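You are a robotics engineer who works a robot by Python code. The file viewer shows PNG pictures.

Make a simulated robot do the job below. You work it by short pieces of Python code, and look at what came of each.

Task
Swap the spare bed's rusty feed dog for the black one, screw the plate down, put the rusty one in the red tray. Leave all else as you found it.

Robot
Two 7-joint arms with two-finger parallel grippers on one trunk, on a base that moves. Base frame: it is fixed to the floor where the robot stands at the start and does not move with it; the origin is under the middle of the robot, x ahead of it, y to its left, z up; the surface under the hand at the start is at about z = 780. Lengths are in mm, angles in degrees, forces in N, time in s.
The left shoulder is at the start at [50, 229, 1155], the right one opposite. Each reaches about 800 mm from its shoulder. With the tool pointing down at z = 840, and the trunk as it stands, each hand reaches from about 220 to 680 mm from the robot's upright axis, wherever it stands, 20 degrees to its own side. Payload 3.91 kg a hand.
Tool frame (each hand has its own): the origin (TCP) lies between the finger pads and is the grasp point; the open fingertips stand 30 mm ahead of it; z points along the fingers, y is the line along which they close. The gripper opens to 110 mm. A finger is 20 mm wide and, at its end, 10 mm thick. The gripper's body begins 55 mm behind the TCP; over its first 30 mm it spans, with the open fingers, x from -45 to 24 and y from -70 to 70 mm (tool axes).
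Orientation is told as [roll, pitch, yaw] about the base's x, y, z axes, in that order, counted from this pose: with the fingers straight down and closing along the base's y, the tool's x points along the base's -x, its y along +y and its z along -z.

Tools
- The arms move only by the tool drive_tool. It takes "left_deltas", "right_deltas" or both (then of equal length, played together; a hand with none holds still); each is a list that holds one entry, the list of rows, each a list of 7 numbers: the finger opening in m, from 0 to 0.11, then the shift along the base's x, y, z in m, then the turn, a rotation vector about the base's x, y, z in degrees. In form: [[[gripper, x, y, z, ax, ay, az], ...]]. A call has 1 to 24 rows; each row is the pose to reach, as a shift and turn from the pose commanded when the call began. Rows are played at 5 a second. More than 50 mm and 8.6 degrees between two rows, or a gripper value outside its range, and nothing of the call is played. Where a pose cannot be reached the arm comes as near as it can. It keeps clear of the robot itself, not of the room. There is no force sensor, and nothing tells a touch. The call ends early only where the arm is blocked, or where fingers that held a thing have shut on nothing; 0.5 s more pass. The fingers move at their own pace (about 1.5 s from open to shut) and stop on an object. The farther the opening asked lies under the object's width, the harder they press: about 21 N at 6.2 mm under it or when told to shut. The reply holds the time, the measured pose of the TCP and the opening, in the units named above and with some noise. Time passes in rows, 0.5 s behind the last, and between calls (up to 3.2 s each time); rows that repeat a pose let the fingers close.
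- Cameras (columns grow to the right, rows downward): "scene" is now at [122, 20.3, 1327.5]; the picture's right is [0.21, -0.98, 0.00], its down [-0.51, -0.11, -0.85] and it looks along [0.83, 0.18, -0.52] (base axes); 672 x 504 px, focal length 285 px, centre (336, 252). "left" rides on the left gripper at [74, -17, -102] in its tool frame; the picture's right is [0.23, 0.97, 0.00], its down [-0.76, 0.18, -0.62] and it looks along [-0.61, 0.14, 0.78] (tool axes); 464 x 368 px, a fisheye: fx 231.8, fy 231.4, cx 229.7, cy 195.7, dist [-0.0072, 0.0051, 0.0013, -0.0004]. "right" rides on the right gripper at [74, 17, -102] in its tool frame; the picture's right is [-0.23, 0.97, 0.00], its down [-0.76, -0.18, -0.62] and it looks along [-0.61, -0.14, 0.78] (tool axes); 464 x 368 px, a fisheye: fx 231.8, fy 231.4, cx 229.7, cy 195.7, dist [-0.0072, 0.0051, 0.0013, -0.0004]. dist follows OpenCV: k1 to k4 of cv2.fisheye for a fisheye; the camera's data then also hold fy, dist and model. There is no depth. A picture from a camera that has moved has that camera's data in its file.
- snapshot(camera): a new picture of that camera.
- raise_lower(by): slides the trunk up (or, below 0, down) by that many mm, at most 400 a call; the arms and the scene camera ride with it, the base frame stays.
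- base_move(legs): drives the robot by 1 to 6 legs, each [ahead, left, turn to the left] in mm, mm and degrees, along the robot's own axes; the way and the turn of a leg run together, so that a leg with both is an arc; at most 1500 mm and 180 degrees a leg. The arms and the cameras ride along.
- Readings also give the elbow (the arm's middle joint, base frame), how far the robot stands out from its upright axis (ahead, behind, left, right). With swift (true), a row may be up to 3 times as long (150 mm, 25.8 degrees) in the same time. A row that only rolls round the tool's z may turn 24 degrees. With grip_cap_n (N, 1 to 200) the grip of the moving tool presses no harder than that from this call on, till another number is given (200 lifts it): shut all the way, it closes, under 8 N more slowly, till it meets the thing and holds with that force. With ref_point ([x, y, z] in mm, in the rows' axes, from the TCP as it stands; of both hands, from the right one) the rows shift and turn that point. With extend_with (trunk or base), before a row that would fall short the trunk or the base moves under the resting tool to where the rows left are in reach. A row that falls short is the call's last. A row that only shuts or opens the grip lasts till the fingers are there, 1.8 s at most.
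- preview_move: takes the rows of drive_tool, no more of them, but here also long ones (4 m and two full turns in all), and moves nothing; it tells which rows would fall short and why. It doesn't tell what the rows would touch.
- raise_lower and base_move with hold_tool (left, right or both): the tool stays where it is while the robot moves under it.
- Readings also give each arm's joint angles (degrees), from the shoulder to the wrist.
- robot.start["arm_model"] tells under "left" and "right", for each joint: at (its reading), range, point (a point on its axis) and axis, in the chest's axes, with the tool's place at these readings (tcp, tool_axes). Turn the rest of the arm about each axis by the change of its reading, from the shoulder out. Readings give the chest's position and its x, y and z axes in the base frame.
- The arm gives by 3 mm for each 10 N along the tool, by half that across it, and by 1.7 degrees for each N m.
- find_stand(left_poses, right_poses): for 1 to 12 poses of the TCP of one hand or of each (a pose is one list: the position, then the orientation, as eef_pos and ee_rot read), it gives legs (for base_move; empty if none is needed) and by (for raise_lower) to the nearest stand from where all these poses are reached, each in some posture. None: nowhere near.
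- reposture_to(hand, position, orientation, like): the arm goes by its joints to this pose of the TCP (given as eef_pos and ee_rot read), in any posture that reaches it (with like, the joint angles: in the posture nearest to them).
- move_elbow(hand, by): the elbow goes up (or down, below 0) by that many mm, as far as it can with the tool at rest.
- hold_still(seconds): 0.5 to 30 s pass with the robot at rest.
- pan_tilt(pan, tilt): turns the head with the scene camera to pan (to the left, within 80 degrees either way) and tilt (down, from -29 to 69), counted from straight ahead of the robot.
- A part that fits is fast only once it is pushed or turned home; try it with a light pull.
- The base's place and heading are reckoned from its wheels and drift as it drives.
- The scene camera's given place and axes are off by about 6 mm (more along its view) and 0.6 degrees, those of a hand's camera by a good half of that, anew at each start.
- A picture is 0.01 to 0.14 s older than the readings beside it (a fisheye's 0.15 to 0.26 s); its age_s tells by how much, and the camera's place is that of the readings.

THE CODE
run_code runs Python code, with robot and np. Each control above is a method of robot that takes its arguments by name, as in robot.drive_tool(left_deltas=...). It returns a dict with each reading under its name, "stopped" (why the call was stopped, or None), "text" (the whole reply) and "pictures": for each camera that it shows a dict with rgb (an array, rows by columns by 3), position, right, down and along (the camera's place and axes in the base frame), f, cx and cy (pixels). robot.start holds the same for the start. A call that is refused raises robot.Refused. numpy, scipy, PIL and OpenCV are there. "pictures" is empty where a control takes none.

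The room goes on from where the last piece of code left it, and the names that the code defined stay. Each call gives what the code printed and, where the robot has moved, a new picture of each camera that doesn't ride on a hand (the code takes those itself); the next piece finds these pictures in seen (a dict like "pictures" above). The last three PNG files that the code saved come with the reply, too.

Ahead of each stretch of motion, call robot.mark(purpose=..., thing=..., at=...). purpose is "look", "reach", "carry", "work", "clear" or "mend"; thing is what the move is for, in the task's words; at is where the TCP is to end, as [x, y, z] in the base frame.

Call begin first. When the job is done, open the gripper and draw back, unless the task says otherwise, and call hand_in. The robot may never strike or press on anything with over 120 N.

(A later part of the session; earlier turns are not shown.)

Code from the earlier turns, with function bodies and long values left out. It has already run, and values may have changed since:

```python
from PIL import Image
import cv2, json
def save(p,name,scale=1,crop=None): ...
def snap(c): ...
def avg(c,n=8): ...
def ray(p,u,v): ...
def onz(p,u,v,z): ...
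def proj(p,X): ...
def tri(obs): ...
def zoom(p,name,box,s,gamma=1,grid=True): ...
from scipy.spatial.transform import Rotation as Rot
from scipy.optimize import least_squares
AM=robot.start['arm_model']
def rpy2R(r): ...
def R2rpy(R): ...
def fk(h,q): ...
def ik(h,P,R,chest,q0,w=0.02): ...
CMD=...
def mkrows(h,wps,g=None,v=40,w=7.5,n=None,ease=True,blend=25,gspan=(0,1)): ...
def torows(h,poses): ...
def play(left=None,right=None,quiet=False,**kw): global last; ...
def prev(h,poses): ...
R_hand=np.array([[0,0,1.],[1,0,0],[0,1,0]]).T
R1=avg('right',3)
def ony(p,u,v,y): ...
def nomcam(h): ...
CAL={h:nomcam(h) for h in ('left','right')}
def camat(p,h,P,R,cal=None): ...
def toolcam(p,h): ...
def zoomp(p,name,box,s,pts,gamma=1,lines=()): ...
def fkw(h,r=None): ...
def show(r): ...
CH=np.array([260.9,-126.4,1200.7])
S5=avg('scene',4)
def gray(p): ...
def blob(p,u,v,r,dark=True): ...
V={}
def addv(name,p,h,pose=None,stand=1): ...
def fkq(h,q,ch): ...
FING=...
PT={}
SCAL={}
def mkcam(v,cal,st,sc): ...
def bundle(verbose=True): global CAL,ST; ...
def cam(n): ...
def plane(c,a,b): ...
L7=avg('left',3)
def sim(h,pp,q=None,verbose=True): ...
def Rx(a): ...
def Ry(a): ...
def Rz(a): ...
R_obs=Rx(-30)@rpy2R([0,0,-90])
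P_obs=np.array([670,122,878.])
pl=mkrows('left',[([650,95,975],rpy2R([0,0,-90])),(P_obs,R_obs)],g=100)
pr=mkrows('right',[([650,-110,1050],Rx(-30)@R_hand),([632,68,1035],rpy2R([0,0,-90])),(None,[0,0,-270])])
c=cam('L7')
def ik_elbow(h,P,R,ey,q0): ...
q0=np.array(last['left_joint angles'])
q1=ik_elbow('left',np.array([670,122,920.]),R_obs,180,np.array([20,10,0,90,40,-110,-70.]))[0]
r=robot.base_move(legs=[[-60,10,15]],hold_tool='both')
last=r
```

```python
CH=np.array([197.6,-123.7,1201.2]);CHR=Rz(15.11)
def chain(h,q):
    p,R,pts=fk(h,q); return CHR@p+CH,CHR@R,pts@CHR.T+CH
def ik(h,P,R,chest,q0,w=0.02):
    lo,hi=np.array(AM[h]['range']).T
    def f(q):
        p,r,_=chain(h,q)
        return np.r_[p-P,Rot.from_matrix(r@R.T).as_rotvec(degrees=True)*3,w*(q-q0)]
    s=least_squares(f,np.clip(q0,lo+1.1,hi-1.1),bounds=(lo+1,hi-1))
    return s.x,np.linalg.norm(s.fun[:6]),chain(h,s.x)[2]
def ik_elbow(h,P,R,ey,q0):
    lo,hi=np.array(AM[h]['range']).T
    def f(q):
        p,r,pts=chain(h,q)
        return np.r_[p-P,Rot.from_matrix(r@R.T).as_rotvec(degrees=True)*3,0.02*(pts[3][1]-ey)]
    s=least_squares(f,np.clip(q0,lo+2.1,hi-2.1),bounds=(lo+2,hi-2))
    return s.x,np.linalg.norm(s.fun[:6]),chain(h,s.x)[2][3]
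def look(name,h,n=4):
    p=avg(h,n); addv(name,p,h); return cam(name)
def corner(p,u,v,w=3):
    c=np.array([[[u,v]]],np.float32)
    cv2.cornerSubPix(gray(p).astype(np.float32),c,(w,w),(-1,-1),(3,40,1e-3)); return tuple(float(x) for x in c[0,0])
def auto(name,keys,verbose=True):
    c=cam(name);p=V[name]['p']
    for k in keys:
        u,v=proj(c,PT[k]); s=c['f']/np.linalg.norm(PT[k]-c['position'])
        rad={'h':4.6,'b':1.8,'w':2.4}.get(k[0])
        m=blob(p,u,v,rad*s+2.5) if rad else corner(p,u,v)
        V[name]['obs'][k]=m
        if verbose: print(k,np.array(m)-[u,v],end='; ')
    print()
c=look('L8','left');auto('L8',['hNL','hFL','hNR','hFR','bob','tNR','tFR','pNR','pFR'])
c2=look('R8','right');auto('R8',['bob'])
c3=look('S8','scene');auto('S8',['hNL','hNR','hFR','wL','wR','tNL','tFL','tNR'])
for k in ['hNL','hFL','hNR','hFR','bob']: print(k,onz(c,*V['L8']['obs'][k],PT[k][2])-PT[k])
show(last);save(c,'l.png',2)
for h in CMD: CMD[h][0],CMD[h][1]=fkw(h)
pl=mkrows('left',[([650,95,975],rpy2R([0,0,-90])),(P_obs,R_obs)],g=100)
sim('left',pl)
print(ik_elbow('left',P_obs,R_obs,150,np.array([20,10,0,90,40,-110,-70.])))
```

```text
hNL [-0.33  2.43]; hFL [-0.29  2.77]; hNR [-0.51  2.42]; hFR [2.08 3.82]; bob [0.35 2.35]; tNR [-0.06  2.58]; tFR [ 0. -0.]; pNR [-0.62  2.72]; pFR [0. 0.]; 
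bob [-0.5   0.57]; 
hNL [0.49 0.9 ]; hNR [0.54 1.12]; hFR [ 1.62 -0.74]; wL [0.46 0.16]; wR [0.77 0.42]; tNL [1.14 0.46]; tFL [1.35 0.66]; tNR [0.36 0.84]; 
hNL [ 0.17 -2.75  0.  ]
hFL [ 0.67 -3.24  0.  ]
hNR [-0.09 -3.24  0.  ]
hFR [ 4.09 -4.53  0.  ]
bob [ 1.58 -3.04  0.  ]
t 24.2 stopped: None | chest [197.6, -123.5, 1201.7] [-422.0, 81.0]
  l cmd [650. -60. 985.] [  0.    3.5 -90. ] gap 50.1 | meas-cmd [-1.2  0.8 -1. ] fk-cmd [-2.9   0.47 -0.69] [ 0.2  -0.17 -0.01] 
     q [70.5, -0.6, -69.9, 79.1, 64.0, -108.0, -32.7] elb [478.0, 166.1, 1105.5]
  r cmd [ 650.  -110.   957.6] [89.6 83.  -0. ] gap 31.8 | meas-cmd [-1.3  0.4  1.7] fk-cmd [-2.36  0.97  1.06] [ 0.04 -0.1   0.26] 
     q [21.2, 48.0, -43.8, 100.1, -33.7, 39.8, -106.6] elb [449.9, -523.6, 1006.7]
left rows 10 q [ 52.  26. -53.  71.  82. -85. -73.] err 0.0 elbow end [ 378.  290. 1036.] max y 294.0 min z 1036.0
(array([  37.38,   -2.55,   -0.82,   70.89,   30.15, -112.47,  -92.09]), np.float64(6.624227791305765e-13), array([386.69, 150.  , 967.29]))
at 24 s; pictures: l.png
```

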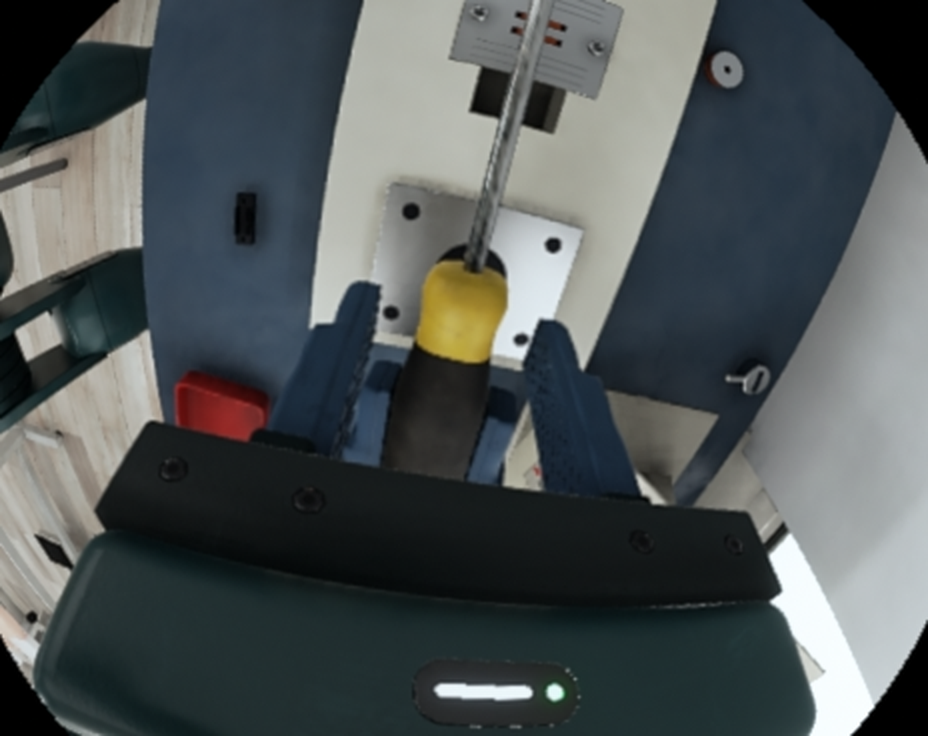

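```python
d=np.array([-0.3,3.0,0]);CH=CH+d
for h in CMD: CMD[h][0]=CMD[h][0]+d
for n in ('L8','R8'): V[n]['pose']=(V[n]['pose'][0]+d,V[n]['pose'][1]); V[n]['stand']=2
for k in ('tFR','pFR','hFR'): V['L8']['obs'].pop(k)
V['S8']['obs'].pop('hFR'); V['S5']['obs']['hFR']=blob(S5,404.3,270.2,4)
robot.mark(purpose='clear',thing='screwdriver',at=P_obs.tolist())
play(left=mkrows('left',[([648,-10,980],rpy2R([0,0,-90])),([652,62,950],Rx(-6)@rpy2R([0,0,-90]))],g=100))
r=robot.move_elbow(hand='left',by=-70);last=r;show(r)
pl=mkrows('left',[([662,112,920],Rx(-20)@rpy2R([0,0,-90])),(P_obs,R_obs)]);sim('left',pl)
c=look('L9','left');V['L9']['stand']=2;save(c,'l.png',2)
```

```text
t 25.7 stopped: None | chest [197.7, -123.3, 1201.5] [-422.0, 81.0]
  l cmd [652.  62. 950.] [  0.  -6. -90.] gap 100.4 | meas-cmd [ 1.1 -0.9 -1.7] fk-cmd [-0.48  2.71 -1.84] [-0.11  0.06  0.08] 
     q [68.0, 21.9, -70.5, 86.7, 73.2, -94.8, -44.9] elb [423.5, 276.0, 1095.4]
  r cmd [ 647.34 -106.03  958.66] [89.95 82.9   0.6 ] gap 31.8 | meas-cmd [ 1.36 -3.37  0.34] fk-cmd [ 0.59 -0.19  0.21] [-0.01 -0.06  0.02] 
     q [21.3, 48.0, -43.8, 100.0, -33.7, 39.9, -106.6] elb [449.9, -523.6, 1006.7]
t 26.9 stopped: None | chest [197.7, -123.2, 1201.3] [-422.0, 81.0]
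  l cmd [652.  62. 950.] [  0.  -6. -90.] gap 100.4 | meas-cmd [ 0.9 -0.4 -0.8] fk-cmd [ 0.36  2.18 -0.97] [-0.18  0.05  0.09] 
     q [52.8, 12.8, -46.9, 86.5, 53.0, -110.6, -53.1] elb [416.2, 231.7, 1026.8]
  r cmd [ 647.34 -106.03  958.66] [89.95 82.9   0.6 ] gap 31.8 | meas-cmd [ 1.26 -3.17  0.24] fk-cmd [0.08 0.11 0.73] [0.04 0.   0.1 ] 
     q [21.3, 48.0, -43.8, 100.1, -33.7, 39.9, -106.5] elb [449.9, -523.6, 1006.7]
left rows 5 q [ 44.  18. -35.  71.  66. -95. -76.] err 0.0 elbow end [375. 254. 999.] max y 257.0 min z 999.0
at 27 s; pictures: scene, l.png
```

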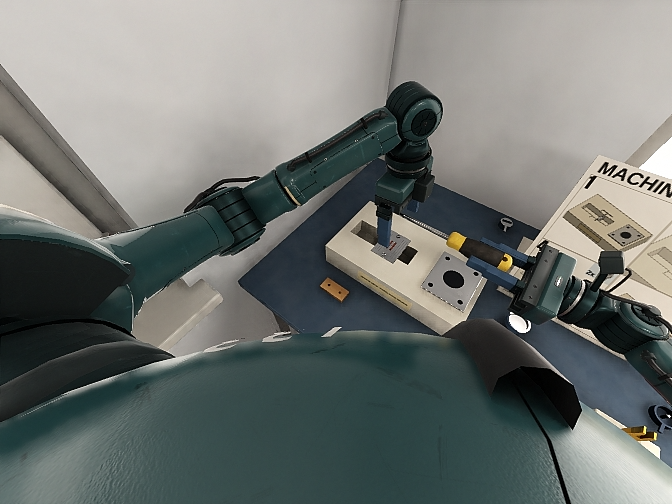

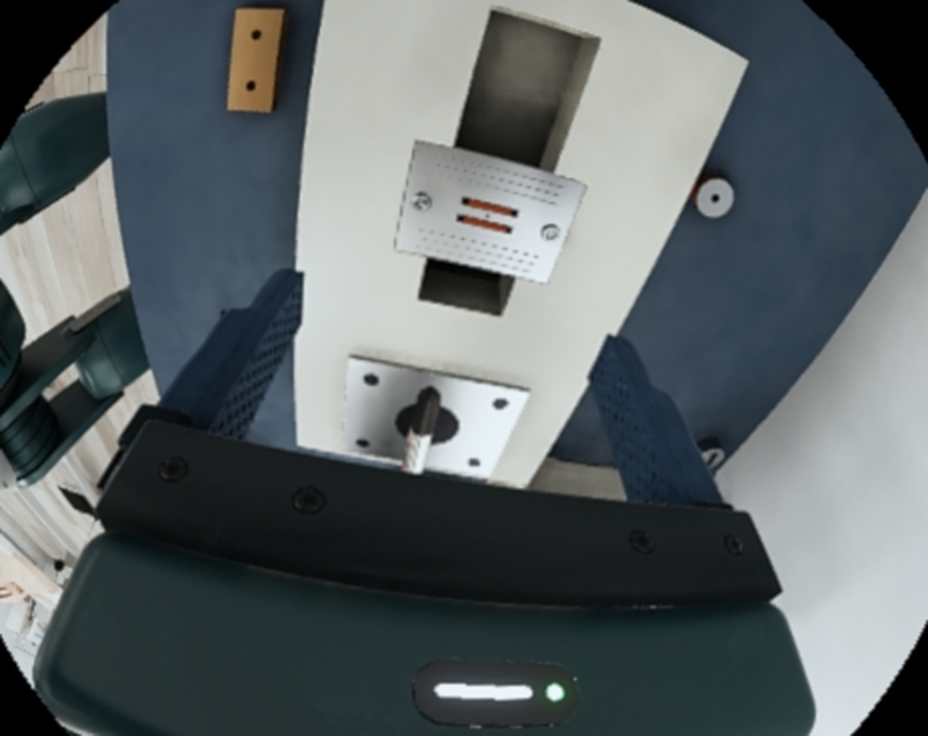

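```python
c=cam('L9')
auto('L9',['hNL','hFL','hNR','bob','wL','wR','tNR','tFR','tNL','tFL'])
zoom(c,'l.png',(190,62,300,148),10);zoom(c,'r.png',(190,180,240,240),14,0.6)
im=Image.new('RGB',(1200,600));zoom(R1,'s.png',(190,110,250,170),10);im.paste(Image.open('s.png'),(0,0));zoom(V['S8']['p'],'s.png',(170,260,230,320),10);im.paste(Image.open('s.png'),(600,0));im.save('s.png')
```

```text
hNL [ 0.34 -0.97]; hFL [ 0.37 -0.22]; hNR [ 0.62 -0.32]; bob [ 1.23 -0.67]; wL [ 1.1  -1.75]; wR [ 1.04 -1.7 ]; tNR [ 0.8  -1.08]; tFR [ 0.07 -0.9 ]; tNL [0.64 1.44]; tFL [ 1.63 -1.12];
at 27 s; pictures: l.png, r.png, s.png
```

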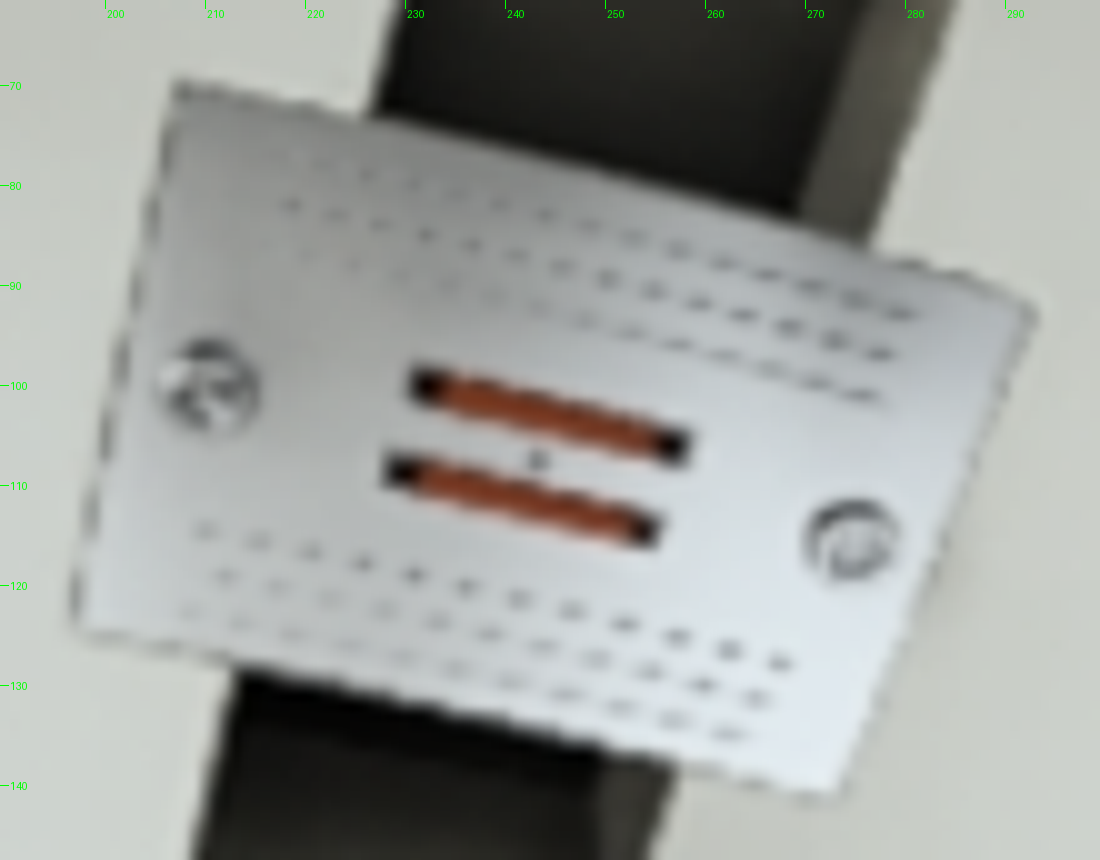

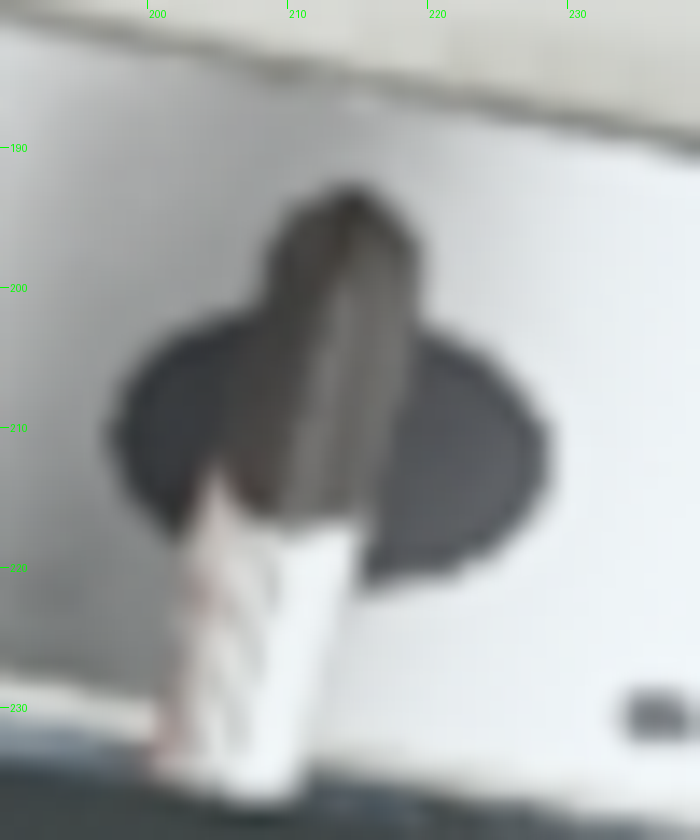

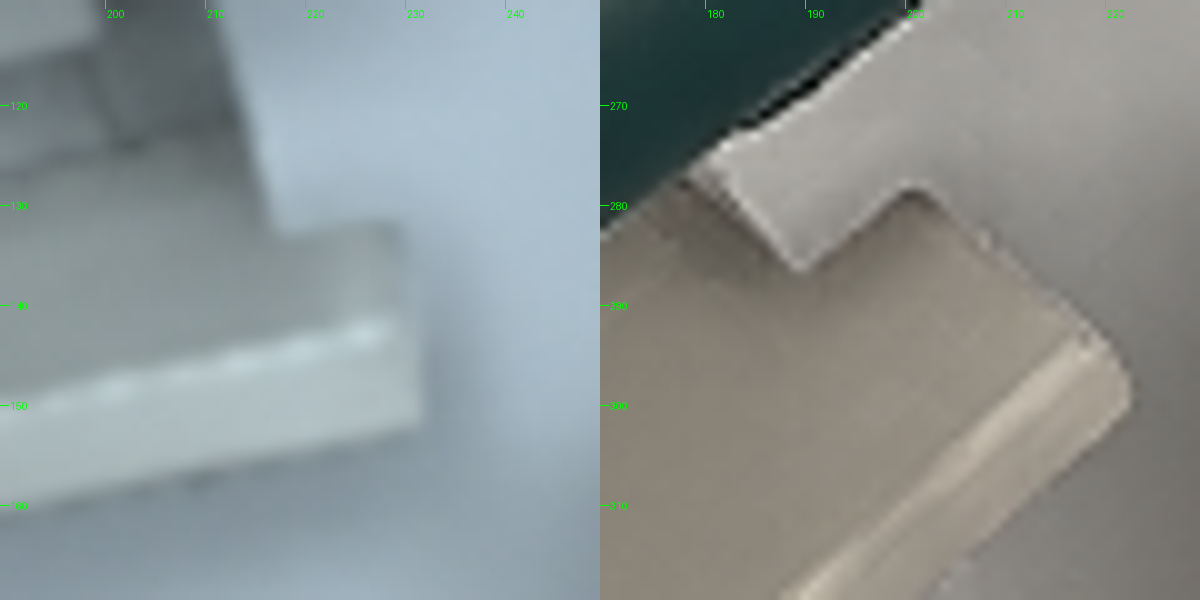

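```python
V['L9']['obs'].pop('tNL'); V['L9']['obs'].update(pNL=(207,69.7),pFL=(293.3,92),pNR=(196.5,124.3),pFR=(273.3,141.3),sN=(210.6,100.3),sF=(274.7,115.7))
ST=np.r_[ST[:4],np.zeros(4)]
def addv(name,p,h,pose=None,stand=2):
    V[name]=dict(p=p,h=h,pose=pose if pose is not None or h=='scene' else fkw(h),stand=stand,obs={},both={k:fkw(k) for k in('left','right')})
def mkcam(v,cal,st,sc):
    if v['h']=='scene':
        q=dict(v['p']); dR=Rot.from_rotvec(sc[3:],degrees=True).as_matrix()
        q['position']=np.array(q['position'])+sc[:3]
        for k in('right','down','along'): q[k]=dR@np.array(q[k])
        return q
    P,R=v['pose']
    if v['stand']==0: dR=Rz(st[3]); P=dR@P+st[:3];R=dR@R
    if v['stand']==2: dR=Rz(st[7]); P=dR@(P-CH)+CH+st[4:7];R=dR@R
    P=P+sc[:3];R=Rot.from_rotvec(sc[3:],degrees=True).as_matrix()@R
    return camat(v['p'],v['h'],P,R,cal[v['h']])
def bundle(verbose=True):
    global CAL,ST,CH,CHR
    vs=[n for n in V if V[n]['obs']]
    names=sorted({k for n in vs for k in V[n]['obs']}); names=[k for k in names if sum(k in V[n]['obs'] for n in vs)>1]
    X0=[tri([(V[n]['p'],*V[n]['obs'][k]) for n in vs if k in V[n]['obs']])[0] for k in names]
    def unpack(x):
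        cal={h:(NOM[h][0]+x[6*i:6*i+3],Rot.from_rotvec(x[6*i+3:6*i+6],degrees=True).as_matrix()@NOM[h][1]) for i,h in enumerate(('left','right'))}
        return cal,x[12:20],x[20:23],x[23:23+6*len(vs)].reshape(-1,6),dict(zip(names,x[23+6*len(vs):].reshape(-1,3)))
    def f(x,rep=False):
        cal,st,fg,sc,pt=unpack(x)
        res=[x[:12]/np.array([2,2,2,.3,.3,.3]*2),st/[5,5,.5,.5,5,5,1,.5],fg/[1.,.7,.7]]
        for n,s in zip(vs,sc):
            v=V[n];res.append(s/([5,5,5,.6,.6,.6] if v['h']=='scene' else [.3,.3,.3,.06,.06,.06]))
            c=mkcam(v,cal,st,s); ks=[k for k in v['obs'] if k in pt]
            if not ks: continue
            e=proj(c,np.array([pt[k] for k in ks]))-np.array([v['obs'][k] for k in ks]); res.append(e.ravel()/.4)
            if rep: print(n,'rms %.2f'%np.sqrt((e**2).mean()),'worst',ks[np.argmax(np.abs(e).max(1))],'%.2f'%np.abs(e).max(),s)
        for h,p,sx,sy,g,uv in FING:
            e=proj(camat(p,h,np.zeros(3),np.eye(3),cal[h]),[sx*(9.5+fg[0]),sy*(g/2+fg[1]),30+fg[2]])-uv; res.append(e/.7)
        zs=np.array([pt[k][2] for k in('pNL','pNR','pFL','pFR','tNL','tNR','tFL','tFR') if k in pt]);res.append((zs-zs.mean())/.2)
        return np.concatenate(res)
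    s=least_squares(f,np.r_[np.zeros(23+6*len(vs)),np.ravel(X0)],loss='soft_l1',f_scale=2)
    cal,st,fg,sc,pt=unpack(s.x);CAL=cal;PT.update(pt);SCAL.update(dict(zip(vs,sc)))
    if verbose:
        f(s.x,True);print('cal',s.x[:6],s.x[6:12],'stand',st,'fing',fg)
        print('; '.join(k+str(pt[k]) for k in pt))
    dR=Rz(st[7]); T=lambda P,R:(dR@(P-CH)+CH+st[4:7],dR@R)
    for v in V.values():
        if v['stand']==2 and v['h']!='scene': v['pose']=T(*v['pose'])
        if 'both' in v: v['both']={k:T(*x) for k,x in v['both'].items()}
    for h in CMD: CMD[h][0],CMD[h][1]=T(CMD[h][0],CMD[h][1])
    CH=CH+st[4:7];CHR=dR@CHR;ST=np.r_[st[:4],np.zeros(4)]
NOM={h:nomcam(h) for h in('left','right')}
bundle()
print('wall',tri([(cam('R1'),217,133.3),(cam('S8'),189.7,287)]),tri([(cam('R1'),229,131.2),(cam('S8'),201,278)]))
cR=look('R9','right');cS=look('S9','scene');SCAL['S9']=SCAL['S8'];cS=cam('S9')
zoom(cR,'r.png',(205,85,255,135),14,0.8);zoom(cS,'s.png',(385,195,465,255),10)
print(CH,CHR[0]);show(last)
```

```text
L0 rms 0.25 worst sF 0.66 [-0.05  0.02 -0.02  0.01  0.   -0.01]
R1 rms 0.19 worst sF 0.45 [ 0.04 -0.02  0.03 -0.01 -0.02 -0.01]
L2 rms 0.10 worst bob 0.14 [-0.04  0.07  0.    0.01  0.   -0.  ]
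R2 rms 0.19 worst hNL 0.36 [-0.35 -0.08 -0.06 -0.    0.04  0.04]
L3 rms 0.15 worst hFR 0.28 [ 0.13 -0.02  0.07 -0.    0.01  0.02]
L4 rms 0.02 worst bob 0.02 [-0.01 -0.02  0.01 -0.    0.    0.  ]
L5 rms 0.19 worst sN 0.54 [ 0.26  0.05 -0.02  0.01 -0.03 -0.02]
S5 rms 0.26 worst pNR 0.58 [ 0.06  1.27 -1.03  0.08  0.29 -0.09]
L8 rms 0.20 worst pNR 0.39 [ 0.08  0.42 -0.1   0.03  0.    0.01]
R8 rms 0.47 worst bob 0.67 [ 0.15 -0.04  0.03 -0.   -0.02 -0.03]
S8 rms 0.13 worst tNR 0.30 [-1.51  0.32  1.13  0.02  0.12  0.41]
L9 rms 0.19 worst tFR 0.53 [-0.25 -0.35  0.06 -0.03  0.02 -0.01]
cal [ 0.68  1.08  0.13 -0.15  0.15  0.03] [ 2.63  1.54 -1.64 -0.04 -0.43 -0.09] stand [-1.53  1.02  0.02 -0.08  0.01 -1.25 -0.1   0.06] fing [-0.09  1.11 -0.3 ]
bob[798.84 104.33 789.17]; hFL[702.54 -47.02 842.23]; hFR[ 703.59 -108.07  843.1 ]; hNL[622.27 -46.3  842.72]; hNR[ 622.32 -108.42  842.93]; pFL[702.88  96.18 838.11]; pFR[702.36  39.35 838.08]; pNL[623.19  96.6  838.13]; pNR[623.18  39.65 838.09]; sF[693.79  67.64 839.33]; sN[631.63  68.46 839.61]; tFL[686.37 162.93 838.07]; tFR[685.34  13.56 838.13]; tNL[640.48 163.12 838.08]; tNR[640.    13.44 838.06]; wL[522.98 133.95 787.24]; wR[522.78 103.96 787.52]
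wall (array([328.16, 339.22, 830.4 ]), [array([-0.1,  0. ]), array([ 0. , -0.1])]) (array([356.38, 340.48, 828.4 ]), [array([-0.3,  0.2]), array([ 0.2, -0.4])])
[ 197.31 -121.95 1201.1 ] [ 0.97 -0.26  0.  ]
t 26.9 stopped: None | chest [197.7, -123.2, 1201.3] [-422.0, 81.0]
  l cmd [651.81  61.25 949.9 ] [  0.    -6.   -89.94] gap 100.4 | meas-cmd [ 1.09  0.35 -0.7 ] fk-cmd [ 0.36  2.18 -0.97] [-0.18  0.05  0.09] 
     q [52.8, 12.8, -46.9, 86.5, 53.0, -110.6, -53.1] elb [416.2, 231.7, 1026.8]
  r cmd [ 647.34 -106.78  958.57] [89.95 82.9   0.67] gap 31.8 | meas-cmd [ 1.26 -2.42  0.33] fk-cmd [0.08 0.11 0.73] [0.04 0.   0.1 ] 
     q [21.3, 48.0, -43.8, 100.1, -33.7, 39.9, -106.5] elb [449.9, -523.6, 1006.7]
at 27 s; pictures: r.png, s.png
```

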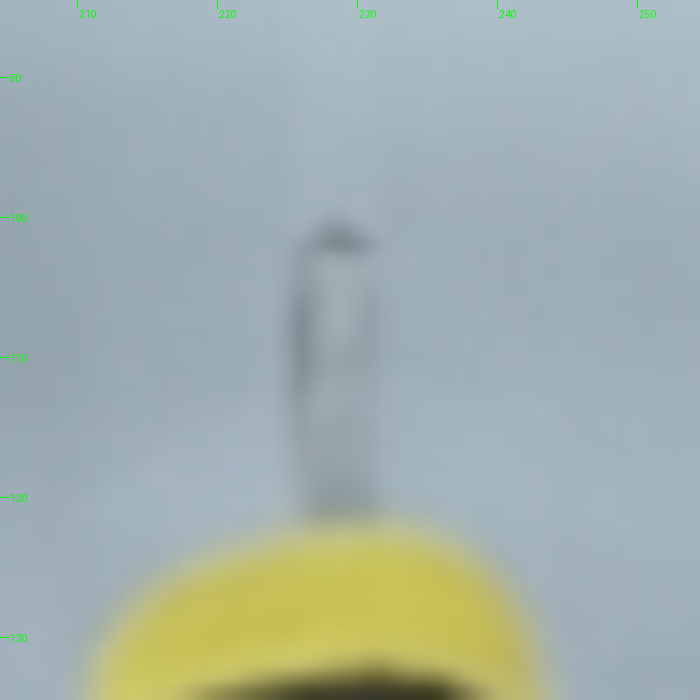

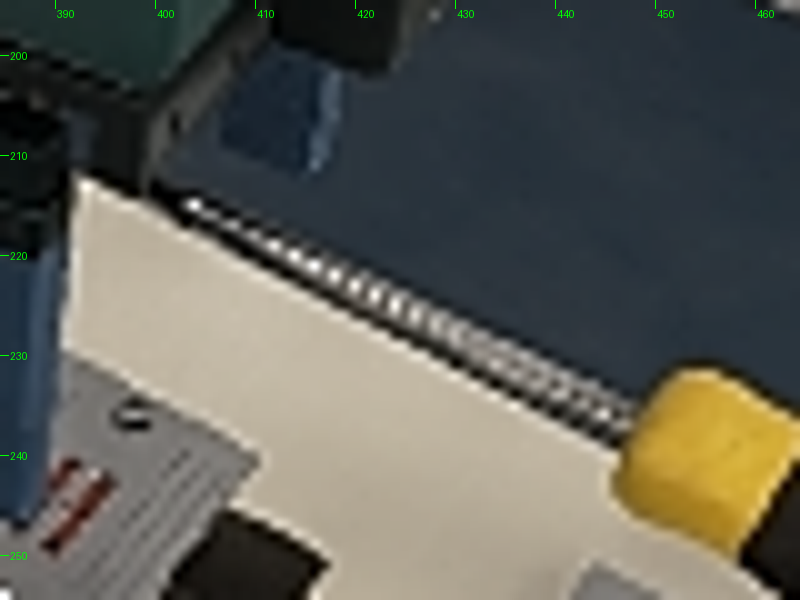

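```python
X,e=tri([(cam('L9'),214.8,192.3),(cam('R9'),228.5,100.2)]);P,R=fkw('right');TIP=R.T@(X-P);print(X,e,'tip in tool',TIP)
q0=np.array(last['left_joint angles']);Pt=np.array([670,122,900.])
q1,e,el=ik_elbow('left',Pt,R_obs,185,np.array([37,0,-5,70,30,-110,-90.]));print(q1,e,el)
for t in np.linspace(0,1,6):
    p,R,pts=chain('left',q0+(q1-q0)*t);print(p,p+R@[-45,0,-55],pts[3])
r=robot.reposture_to(hand='left',position=Pt.tolist(),orientation=R2rpy(R_obs).tolist(),like=q1.tolist());last=r
CMD['left'][0]=Pt;CMD['left'][1]=R_obs;show(r)
for yaw in(-90,-180,-250,-270,-285):
    print(yaw,*[np.round(x) for x in ik_elbow('right',np.array([632,68,1030.]),rpy2R([0,0,yaw]),-200,np.array([80,0,-70,70,-60,100,-yaw-100.]))])
```

```text
[644.87  71.31 961.51] [array([0.4, 0.1]), array([-0.2,  0. ])] tip in tool [  2.08   0.25 178.01]
[  39.35    4.02  -10.52   73.05   42.68 -111.08  -83.78] 1.3278013385422843e-13 [384.97 185.   974.29]
[652.17  63.43 948.94] [ 652.33   24.61 1008.46] [ 414.21  230.55 1027.26]
[662.57  72.1  948.61] [ 662.11   38.37 1011.16] [ 410.    221.57 1016.24]
[669.93  83.29 943.69] [ 669.19   54.85 1008.81] [ 404.96  212.55 1005.39]
[673.86  96.05 933.89] [ 673.14   73.09 1001.14] [399.1  203.47 994.76]
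[673.99 109.31 919.24] [673.54  92.01 988.17] [392.44 194.3  984.37]
[670. 122. 900.] [670.   110.53 970.13] [384.97 185.   974.29]
t 28.4 stopped: None | chest [197.7, -123.2, 1201.8] [-422.0, 81.0]
  l cmd [670. 122. 900.] [ -0. -30. -90.] gap 100.4 | meas-cmd [-1.  -0.9 -0.4] fk-cmd [-1.9   2.11 -1.25] [-0.24  0.12 -0.18] 
     q [39.3, 5.2, -11.6, 73.1, 44.5, -110.6, -83.4] elb [385.2, 191.3, 974.6]
  r cmd [ 647.34 -106.78  958.57] [89.95 82.9   0.67] gap 31.8 | meas-cmd [ 1.46 -2.52  0.63] fk-cmd [ 0.59 -0.19  0.21] [-0.01 -0.06  0.02] 
     q [21.3, 48.0, -43.8, 100.0, -33.7, 39.9, -106.6] elb [449.9, -523.6, 1006.7]
-90 [  71.   -6.  -59.   73. -120.  113.   -8.] 0.0 [ 577. -207. 1112.]
-180 [  71.   -6.  -59.   73. -120.  113.   82.] 0.0 [ 577. -207. 1112.]
-250 [  71.   -6.  -59.   73. -120.  113.  152.] 0.0 [ 577. -207. 1112.]
-270 [ 118.   -8. -126.   73.  -48.   65.  167.] 0.0 [ 555. -200. 1333.]
-285 [ 127.  -17. -142.   73.  -24.   58.  170.] 0.0 [ 513. -167. 1365.]
at 28 s; pictures: scene
```

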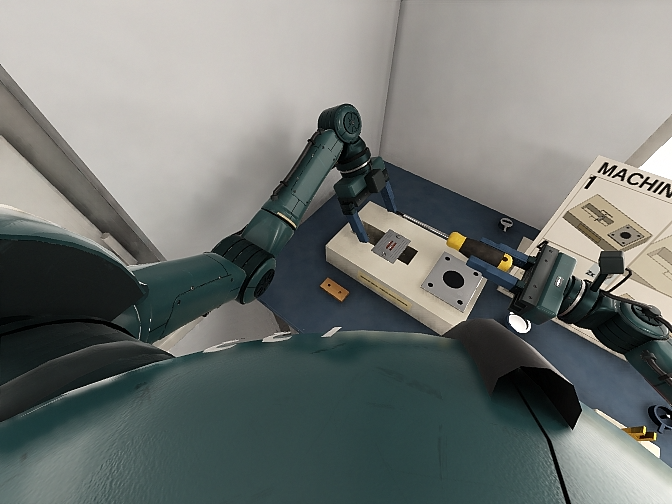

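```python
R_obs=Rx(-35)@rpy2R([0,0,-90]);P_obs=np.array([668,132,878.])
AX=np.array([TIP[0]-1.2,TIP[1],TIP[2]]);AX/=np.linalg.norm(AX)
def Rdrv(yaw):
    a=np.cross(AX,[0,0,1.]); return rpy2R([0,0,yaw])@Rot.from_rotvec(a).as_matrix()
def drvpose(tip,yaw):
    R=Rdrv(yaw); return (np.array(tip,float)-R@TIP,R,0)
def tipfk():
    P,R=fkw('right'); return P+R@TIP
def prof(n):
    sp=np.ones(n);sp[0]=.5;sp[-1]=.35;sp[-2]=.75; return np.cumsum(sp)/sp.sum()
R0_=CMD['right'][1];t0=CMD['right'][0]+R0_@TIP;t1=np.array([631.7,68.3,856])
YAW=-245
Rend=Rdrv(YAW);Rm=Rend@Rz(-155);rv=Rot.from_matrix(Rm@R0_.T).as_rotvec()
pr=[]
for s in prof(24):
    R=Rot.from_rotvec(rv*s).as_matrix()@R0_@Rz(155*s); t=t0+(t1-t0)*s+np.array([0,-25,0])*np.sin(np.pi*s)
    pr.append((t-R@TIP,R,0))
sim('right',pr);pl=mkrows('left',[(P_obs,R_obs)]);pl=pl+[pl[-1]]*(24-len(pl))
r=robot.preview_move(left_deltas=torows('left',pl),right_deltas=torows('right',pr));print(r['text'])
if 'every row' in r['text']:
    robot.mark(purpose='reach',thing='near screw of the plate',at=pr[-1][0].tolist())
    play(left=pl,right=pr)
    cL=look('L10','left');cR=look('R10','right');save(cL,'l.png',2);save(cR,'r.png',2);print(tipfk(),last['text'])
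```

```text
right rows 24 q [ 102.   -1. -103.   73.  -74.   81.  151.] err 0.0 elbow end [ 592. -227. 1263.] max y -227.0 min z 1014.0
every row is in reach
t 33.7 stopped: None | chest [197.7, -123.3, 1201.7] [-422.0, 81.0]
  l cmd [668. 132. 878.] [ -0. -35. -90.] gap 100.4 | meas-cmd [ 0.4  0.6 -0.2] fk-cmd [-1.    1.89 -1.33] [0.33 0.13 0.14] 
     q [38.5, 8.0, -12.3, 68.7, 50.4, -106.2, -86.2] elb [375.6, 201.8, 971.8]
  r cmd [ 631.19   69.39 1034.01] [ -0.08  -0.28 115.  ] gap 31.8 | meas-cmd [ 1.31 -3.29  0.89] fk-cmd [ 0.6  -0.65  1.26] [ 0.23 -0.15 -0.01] 
     q [106.2, -1.6, -108.1, 73.0, -68.7, 77.3, 149.9] elb [587.4, -229.2, 1283.5]
[632.77  68.35 857.26] time: 33.7
left_eef_pos: [668.4, 132.6, 877.8]
left_ee_rot: [-0.1, -34.7, -90.0]
left_finger_gap: 100.4
left_joint angles: [38.5, 8.0, -12.3, 68.7, 50.4, -106.2, -86.2]
left_elbow: [375.6, 201.8, 971.8]
right_eef_pos: [632.5, 66.1, 1034.9]
right_ee_rot: [-0.2, -0.4, 114.9]
right_finger_gap: 31.8
right_joint angles: [106.2, -1.6, -108.1, 73.0, -68.7, 77.3, 149.9]
right_elbow: [587.4, -229.2, 1283.5]
left joints allow a turn about the tool's z of: [90.0, -270.0]
right joints allow a turn about the tool's z of: [40.0, -320.0]
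trunk travel left (down, up): [-422.0, 81.0]
robot x, y, heading: [197.4, -124.0, 15.3]
stands out: [596.0, 295.0, 324.0, 295.0]
chest position: [197.7, -123.3, 1201.7]
chest axes: [[0.9654, 0.2607, -0.0001], [-0.2607, 0.9654, 0.0], [0.0001, 0.0, 1.0]]
head pan, tilt: [22.0, 54.0]
at 34 s; pictures: scene, l.png, r.png
```

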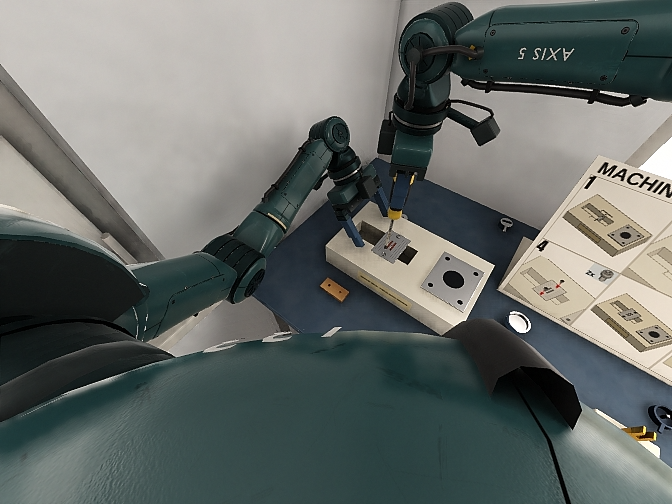

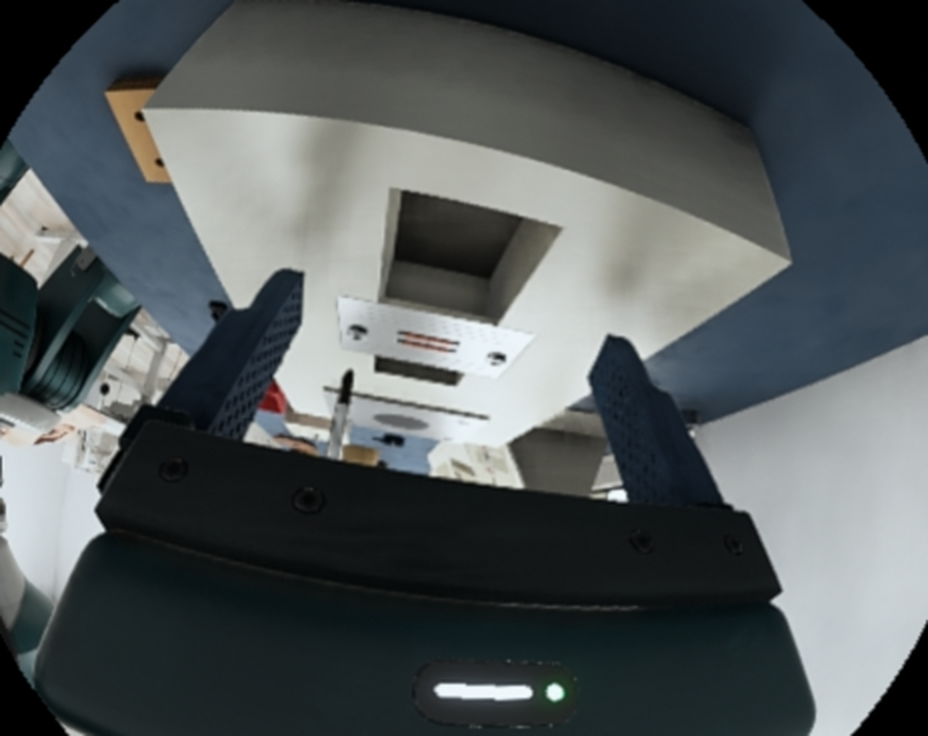

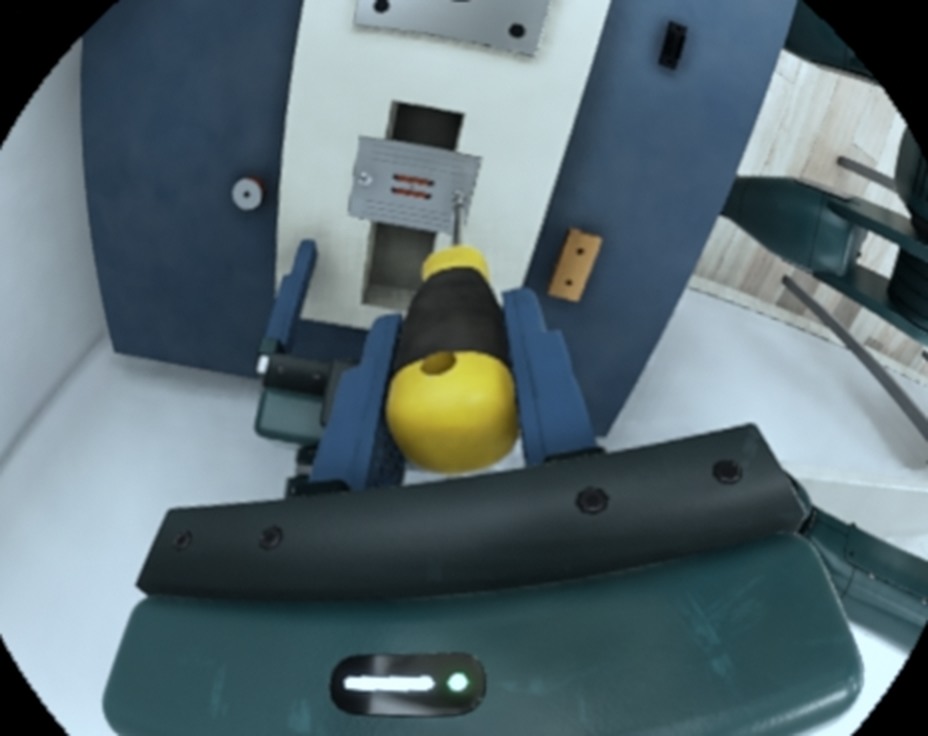

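```python
cS=look('S10','scene');SCAL['S10']=SCAL['S8'];cS=cam('S10')
auto('R10',['hNL','bob','wL','wR','tNR','tFR','tFL']);auto('L10',['tNL','tFL','tNR','tFR']);auto('S10',['hNL','hNR','hFR','hFL','wL','wR','tNR','tFR'])
zoom(cam('L10'),'l.png',(155,140,275,210),10);zoom(cam('R10'),'r.png',(168,62,250,128),12);zoom(cS,'s.png',(360,215,420,275),14)
```

```text
hNL [0.35 1.24]; bob [0.03 0.55]; wL [-0.36  0.91]; wR [-0.49  0.8 ]; tNR [-0.34  1.21]; tFR [0.52 0.78]; tFL [0.31 0.54]; 
tNL [-1.58  2.19]; tFL [-1.22  2.13]; tNR [-0.49  0.45]; tFR [-0.68 -0.07]; 
hNL [ 0.1 -0.1]; hNR [ 0.01 -0.  ]; hFR [-0.08  0.56]; hFL [-0.22 -0.4 ]; wL [0.06 0.02]; wR [ 0.3  -0.49]; tNR [-0.28 -0.04]; tFR [0.01 0.13];
at 34 s; pictures: l.png, r.png, s.png
```

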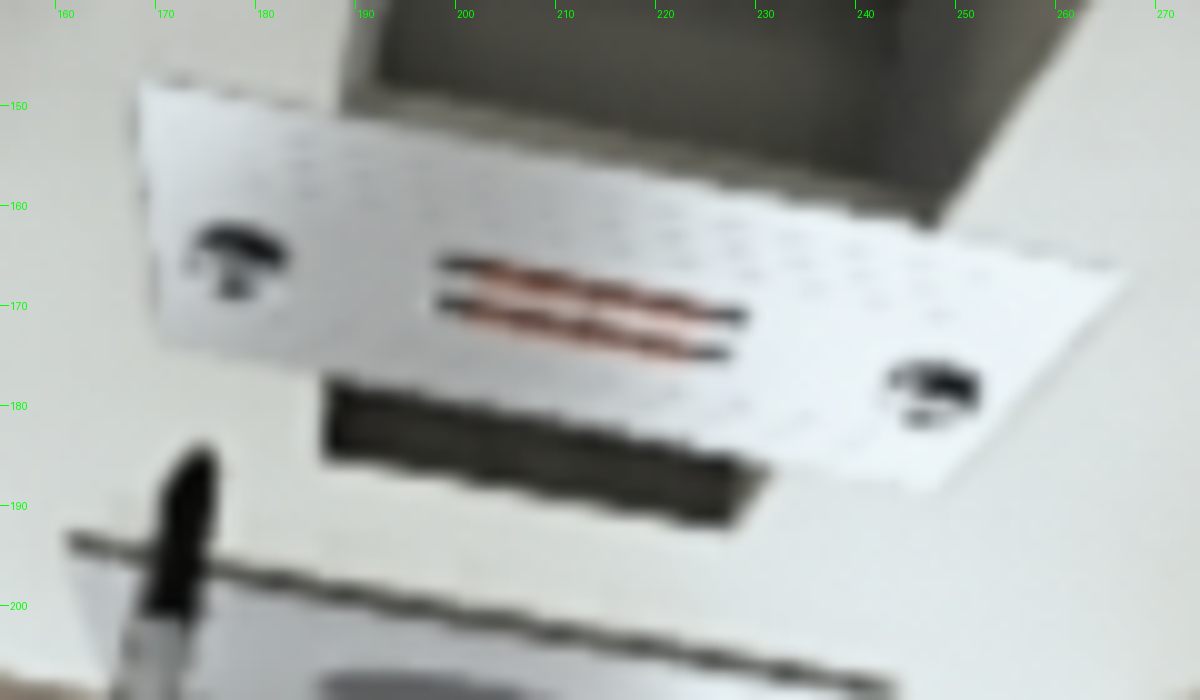

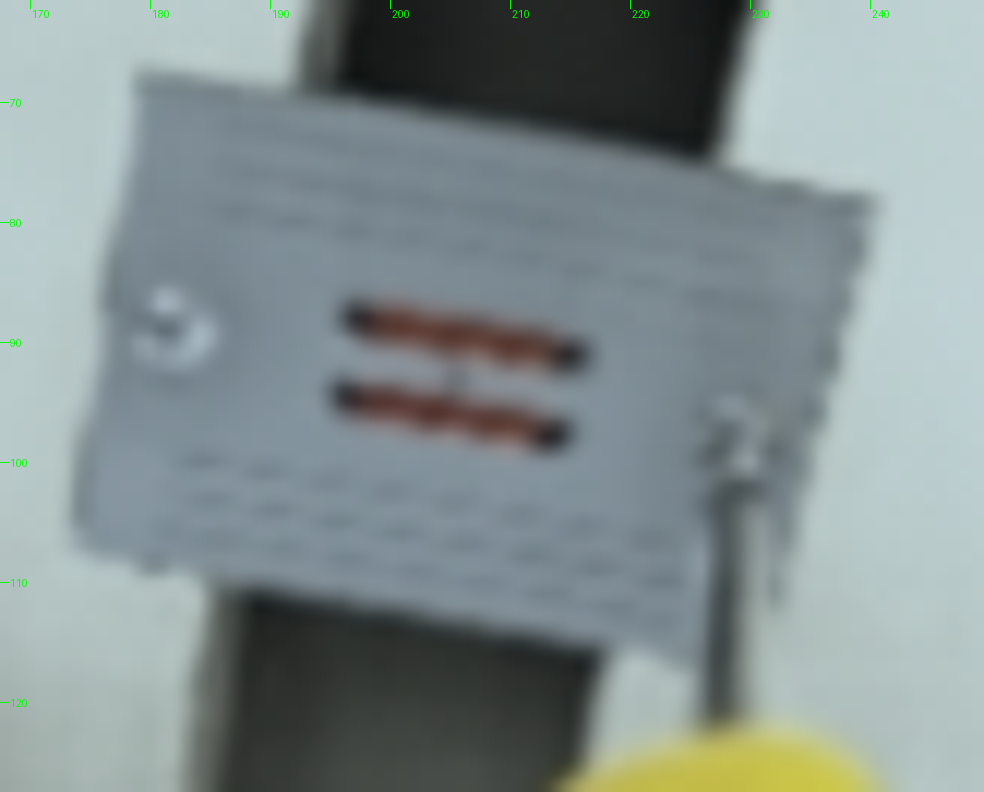

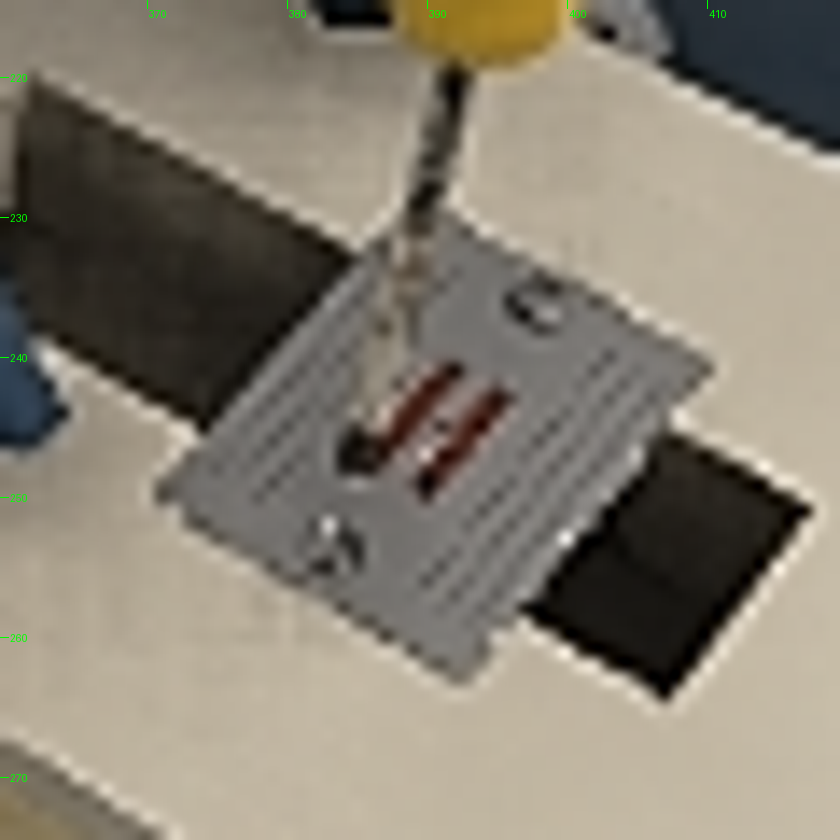

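```python
V['L10']['obs'].update(pNL=(168,147.3),pFL=(268,166.7),pNR=(170.2,174),pFR=(248.3,188.7),sN=(178.3,165.8),sF=(247.6,179))
V['R10']['obs'].update(pFR=(178.6,67.2),pNR=(240.8,77.8),pFL=(173.2,107.6),sF=(181.7,88.8),sN=(229,98))
V['S10']['obs'].update(pNL=(370,249.8),pNR=(392.5,263.8),pFR=(410.8,240.5),sN=(383.2,253.4),sF=(397.6,236))
bundle()
X,e=tri([(cam('L10'),175,183.7),(cam('R10'),228.5,100.2)]);P,R=fkw('right');print(X,e,R.T@(X-P),tipfk(),proj(cam('S10'),X))
X,e=tri([(cam('L9'),214.8,192.3),(cam('R9'),228.5,100.2)]);P,R=V['R9']['pose'];print(R.T@(X-P))
```

```text
L0 rms 0.29 worst sF 0.74 [ 0.01 -0.05 -0.03  0.    0.   -0.  ]
R1 rms 0.19 worst sN 0.37 [-0.01  0.05 -0.01 -0.01 -0.    0.01]
L2 rms 0.14 worst bob 0.19 [ 0.    0.11  0.01  0.01  0.   -0.  ]
R2 rms 0.21 worst hNL 0.40 [-0.38 -0.05 -0.06 -0.01  0.04  0.04]
L3 rms 0.14 worst hFR 0.23 [ 0.11 -0.06  0.1  -0.01  0.01  0.02]
L4 rms 0.08 worst bob 0.10 [-0.03 -0.1   0.02 -0.    0.    0.01]
L5 rms 0.22 worst sN 0.67 [ 0.28  0.08 -0.03  0.01 -0.03 -0.02]
S5 rms 0.27 worst pNR 0.60 [ 0.37  0.95 -1.2   0.13  0.28 -0.1 ]
L8 rms 0.17 worst pNR 0.28 [-0.02  0.55 -0.09  0.04  0.01  0.02]
R8 rms 0.44 worst bob 0.62 [ 0.15 -0.04  0.03 -0.   -0.02 -0.03]
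S8 rms 0.14 worst tNR 0.24 [-1.15  0.59  1.03  0.01  0.1   0.41]
L9 rms 0.20 worst sF 0.45 [-0.31 -0.52  0.02 -0.03  0.02 -0.03]
L10 rms 0.19 worst pFL 0.41 [ 0.27  0.18 -0.03 -0.01 -0.01  0.02]
R10 rms 0.26 worst sF 0.47 [-0.09 -0.15  0.06 -0.02  0.01  0.02]
S10 rms 0.20 worst pNL 0.41 [-2.03  1.74  1.23 -0.12  0.05  0.37]
cal [ 1.21  0.93 -0.4  -0.2   0.06  0.02] [ 2.61  1.7  -1.82  0.   -0.33 -0.14] stand [-1.11  0.77 -0.09 -0.07  0.36 -0.72 -0.24  0.07] fing [-0.01  1.23 -0.31]
bob[798.8  104.51 789.75]; hFL[702.65 -46.69 843.07]; hFR[ 703.08 -108.39  843.48]; hNL[622.37 -46.17 843.3 ]; hNR[ 622.56 -108.4   843.41]; pFL[702.77  96.23 838.71]; pFR[702.42  39.4  838.76]; pNL[623.49  96.6  838.84]; pNR[623.18  39.62 838.75]; sF[693.87  67.74 840.24]; sN[631.79  68.61 840.59]; tFL[686.26 162.73 838.86]; tFR[685.27  13.67 838.75]; tNL[640.17 162.7  838.82]; tNR[640.14  13.62 838.73]; wL[523.27 133.82 787.9 ]; wR[523.22 103.89 788.24]
[632.53  67.55 856.87] [array([0.2, 0. ]), array([0.1, 0. ])] [  2.5    0.85 178.16] [632.89  68.17 857.03] [384.75 249.2 ]
[  2.49   0.23 178.16]
at 34 s; pictures: none, as the robot has not moved
```

```python
TIP=np.array([2.5,0.55,178.2])
def tipcmd(): return CMD['right'][0]+CMD['right'][1]@TIP
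def shift(h,d,n=None,g=None,v=30,**kw):
    return play(**{h:mkrows(h,[(CMD[h][0]+np.array(d,float),None)],n=n,g=g,v=v)},**kw)
NP=[10]
def lk(h,n=4):
    NP[0]+=1;name=h[0].upper()+str(NP[0]);look(name,h,n)
    if h=='scene': SCAL[name]=SCAL['S10']
    c=cam(name);c['name']=name;return c
def crop(c,X,mm=22,px=500,gamma=1,pts=(),flip=False):
    from PIL import ImageDraw
    u,v=proj(c,X);r=mm*c['f']/np.linalg.norm(np.array(X)-c['position']);s=px/(2*r)
    M=np.array([[s,0,px/2-u*s],[0,s,px/2-v*s]])
    if flip: M=np.array([[-s,0,px/2+u*s],[0,-s,px/2+v*s]])
    a=255*(np.clip(c['rgb'],0,255)/255)**gamma
    im=Image.fromarray(np.clip(cv2.warpAffine(a.astype(np.float32),M,(px,px),flags=cv2.INTER_CUBIC),0,255).astype(np.uint8));d=ImageDraw.Draw(im)
    for p in pts:
        x,y=M@np.r_[proj(c,p),1];d.ellipse([x-2,y-2,x+2,y+2],fill=(255,0,255))
    return np.array(im)
def tri3(X,name='v.png',mm=16,pts=(),gamma=1):
    global cL,cR,cS
    cL,cR,cS=lk('left'),lk('right'),lk('scene')
    Image.fromarray(np.hstack([crop(c,X,mm,440,gamma,pts,flip=c is cL) for c in(cL,cR,cS)])).save(name)
SN=np.array([631.8,68.2,841.8]);SF=np.array([693.8,67.8,841.8])
err=np.array([632.53,67.55,856.87])
shift('right',np.r_[SN[:2],844.]-err,n=3)
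print(tipfk(),tipcmd());tri3(SN,pts=[SN,tipfk()])
```

```text
t 34.6 stopped: None | chest [197.7, -123.2, 1201.7] [-422.0, 81.0]
  l cmd [668.05 131.87 877.76] [ -0.   -35.   -89.93] gap 100.4 | meas-cmd [ 0.25  0.83 -0.06] fk-cmd [-1.    1.89 -1.33] [0.33 0.13 0.14] 
     q [38.5, 8.0, -12.3, 68.7, 50.4, -106.2, -86.2] elb [375.6, 201.8, 971.8]
  r cmd [ 630.59   69.86 1020.91] [ -0.08  -0.28 115.07] gap 31.8 | meas-cmd [ 1.81 -1.06  0.59] fk-cmd [ 0.02  0.52 -0.35] [ 0.25 -0.18  0.03] 
     q [104.9, -2.1, -109.0, 73.0, -69.6, 75.9, 150.3] elb [588.7, -224.9, 1275.6]
[631.57  69.56 842.34] [631.    68.27 842.7 ]
at 35 s; pictures: scene, v.png
```

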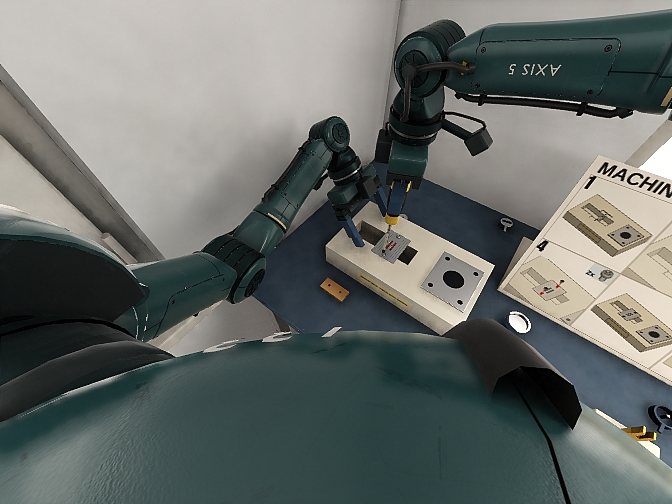

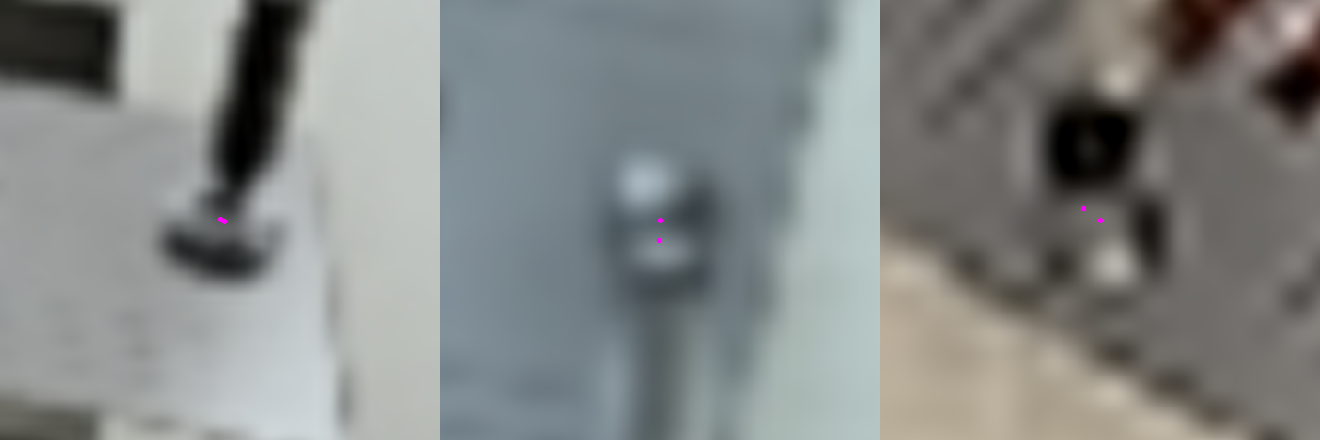

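```python
robot.mark(purpose='work',thing='near screw of the plate',at=(CMD['right'][0]+[0.2,-0.9,-5]).tolist())
p,R,_=CMD['right']
play(right=[(p+[0.2,-0.9,-0.7],R,0),(p+[0.2,-0.9,-3],R,0),(p+[0.2,-0.9,-5],R,0)])
print(tipfk(),tipcmd());tri3(SN,pts=[tipfk()])
```

```text
t 35.5 stopped: None | chest [197.3, -123.5, 1201.8] [-422.0, 81.0]
  l cmd [668.05 131.87 877.76] [ -0.   -35.   -89.93] gap 100.4 | meas-cmd [0.15 0.63 0.24] fk-cmd [-0.67  1.87 -1.32] [ 0.33 -0.01  0.11] 
     q [38.5, 8.0, -12.3, 68.7, 50.4, -106.1, -86.3] elb [375.6, 201.8, 971.8]
  r cmd [ 630.79   68.96 1015.91] [ -0.08  -0.28 115.07] gap 31.8 | meas-cmd [ 0.71 -1.26  2.69] fk-cmd [-0.73  0.5   1.85] [ 0.03 -0.19  0.11] 
     q [104.7, -2.1, -109.2, 73.2, -69.8, 75.8, 150.4] elb [590.5, -224.5, 1272.7]
[631.07  67.96 839.55] [631.2   67.37 837.7 ]
at 35 s; pictures: scene, v.png
```

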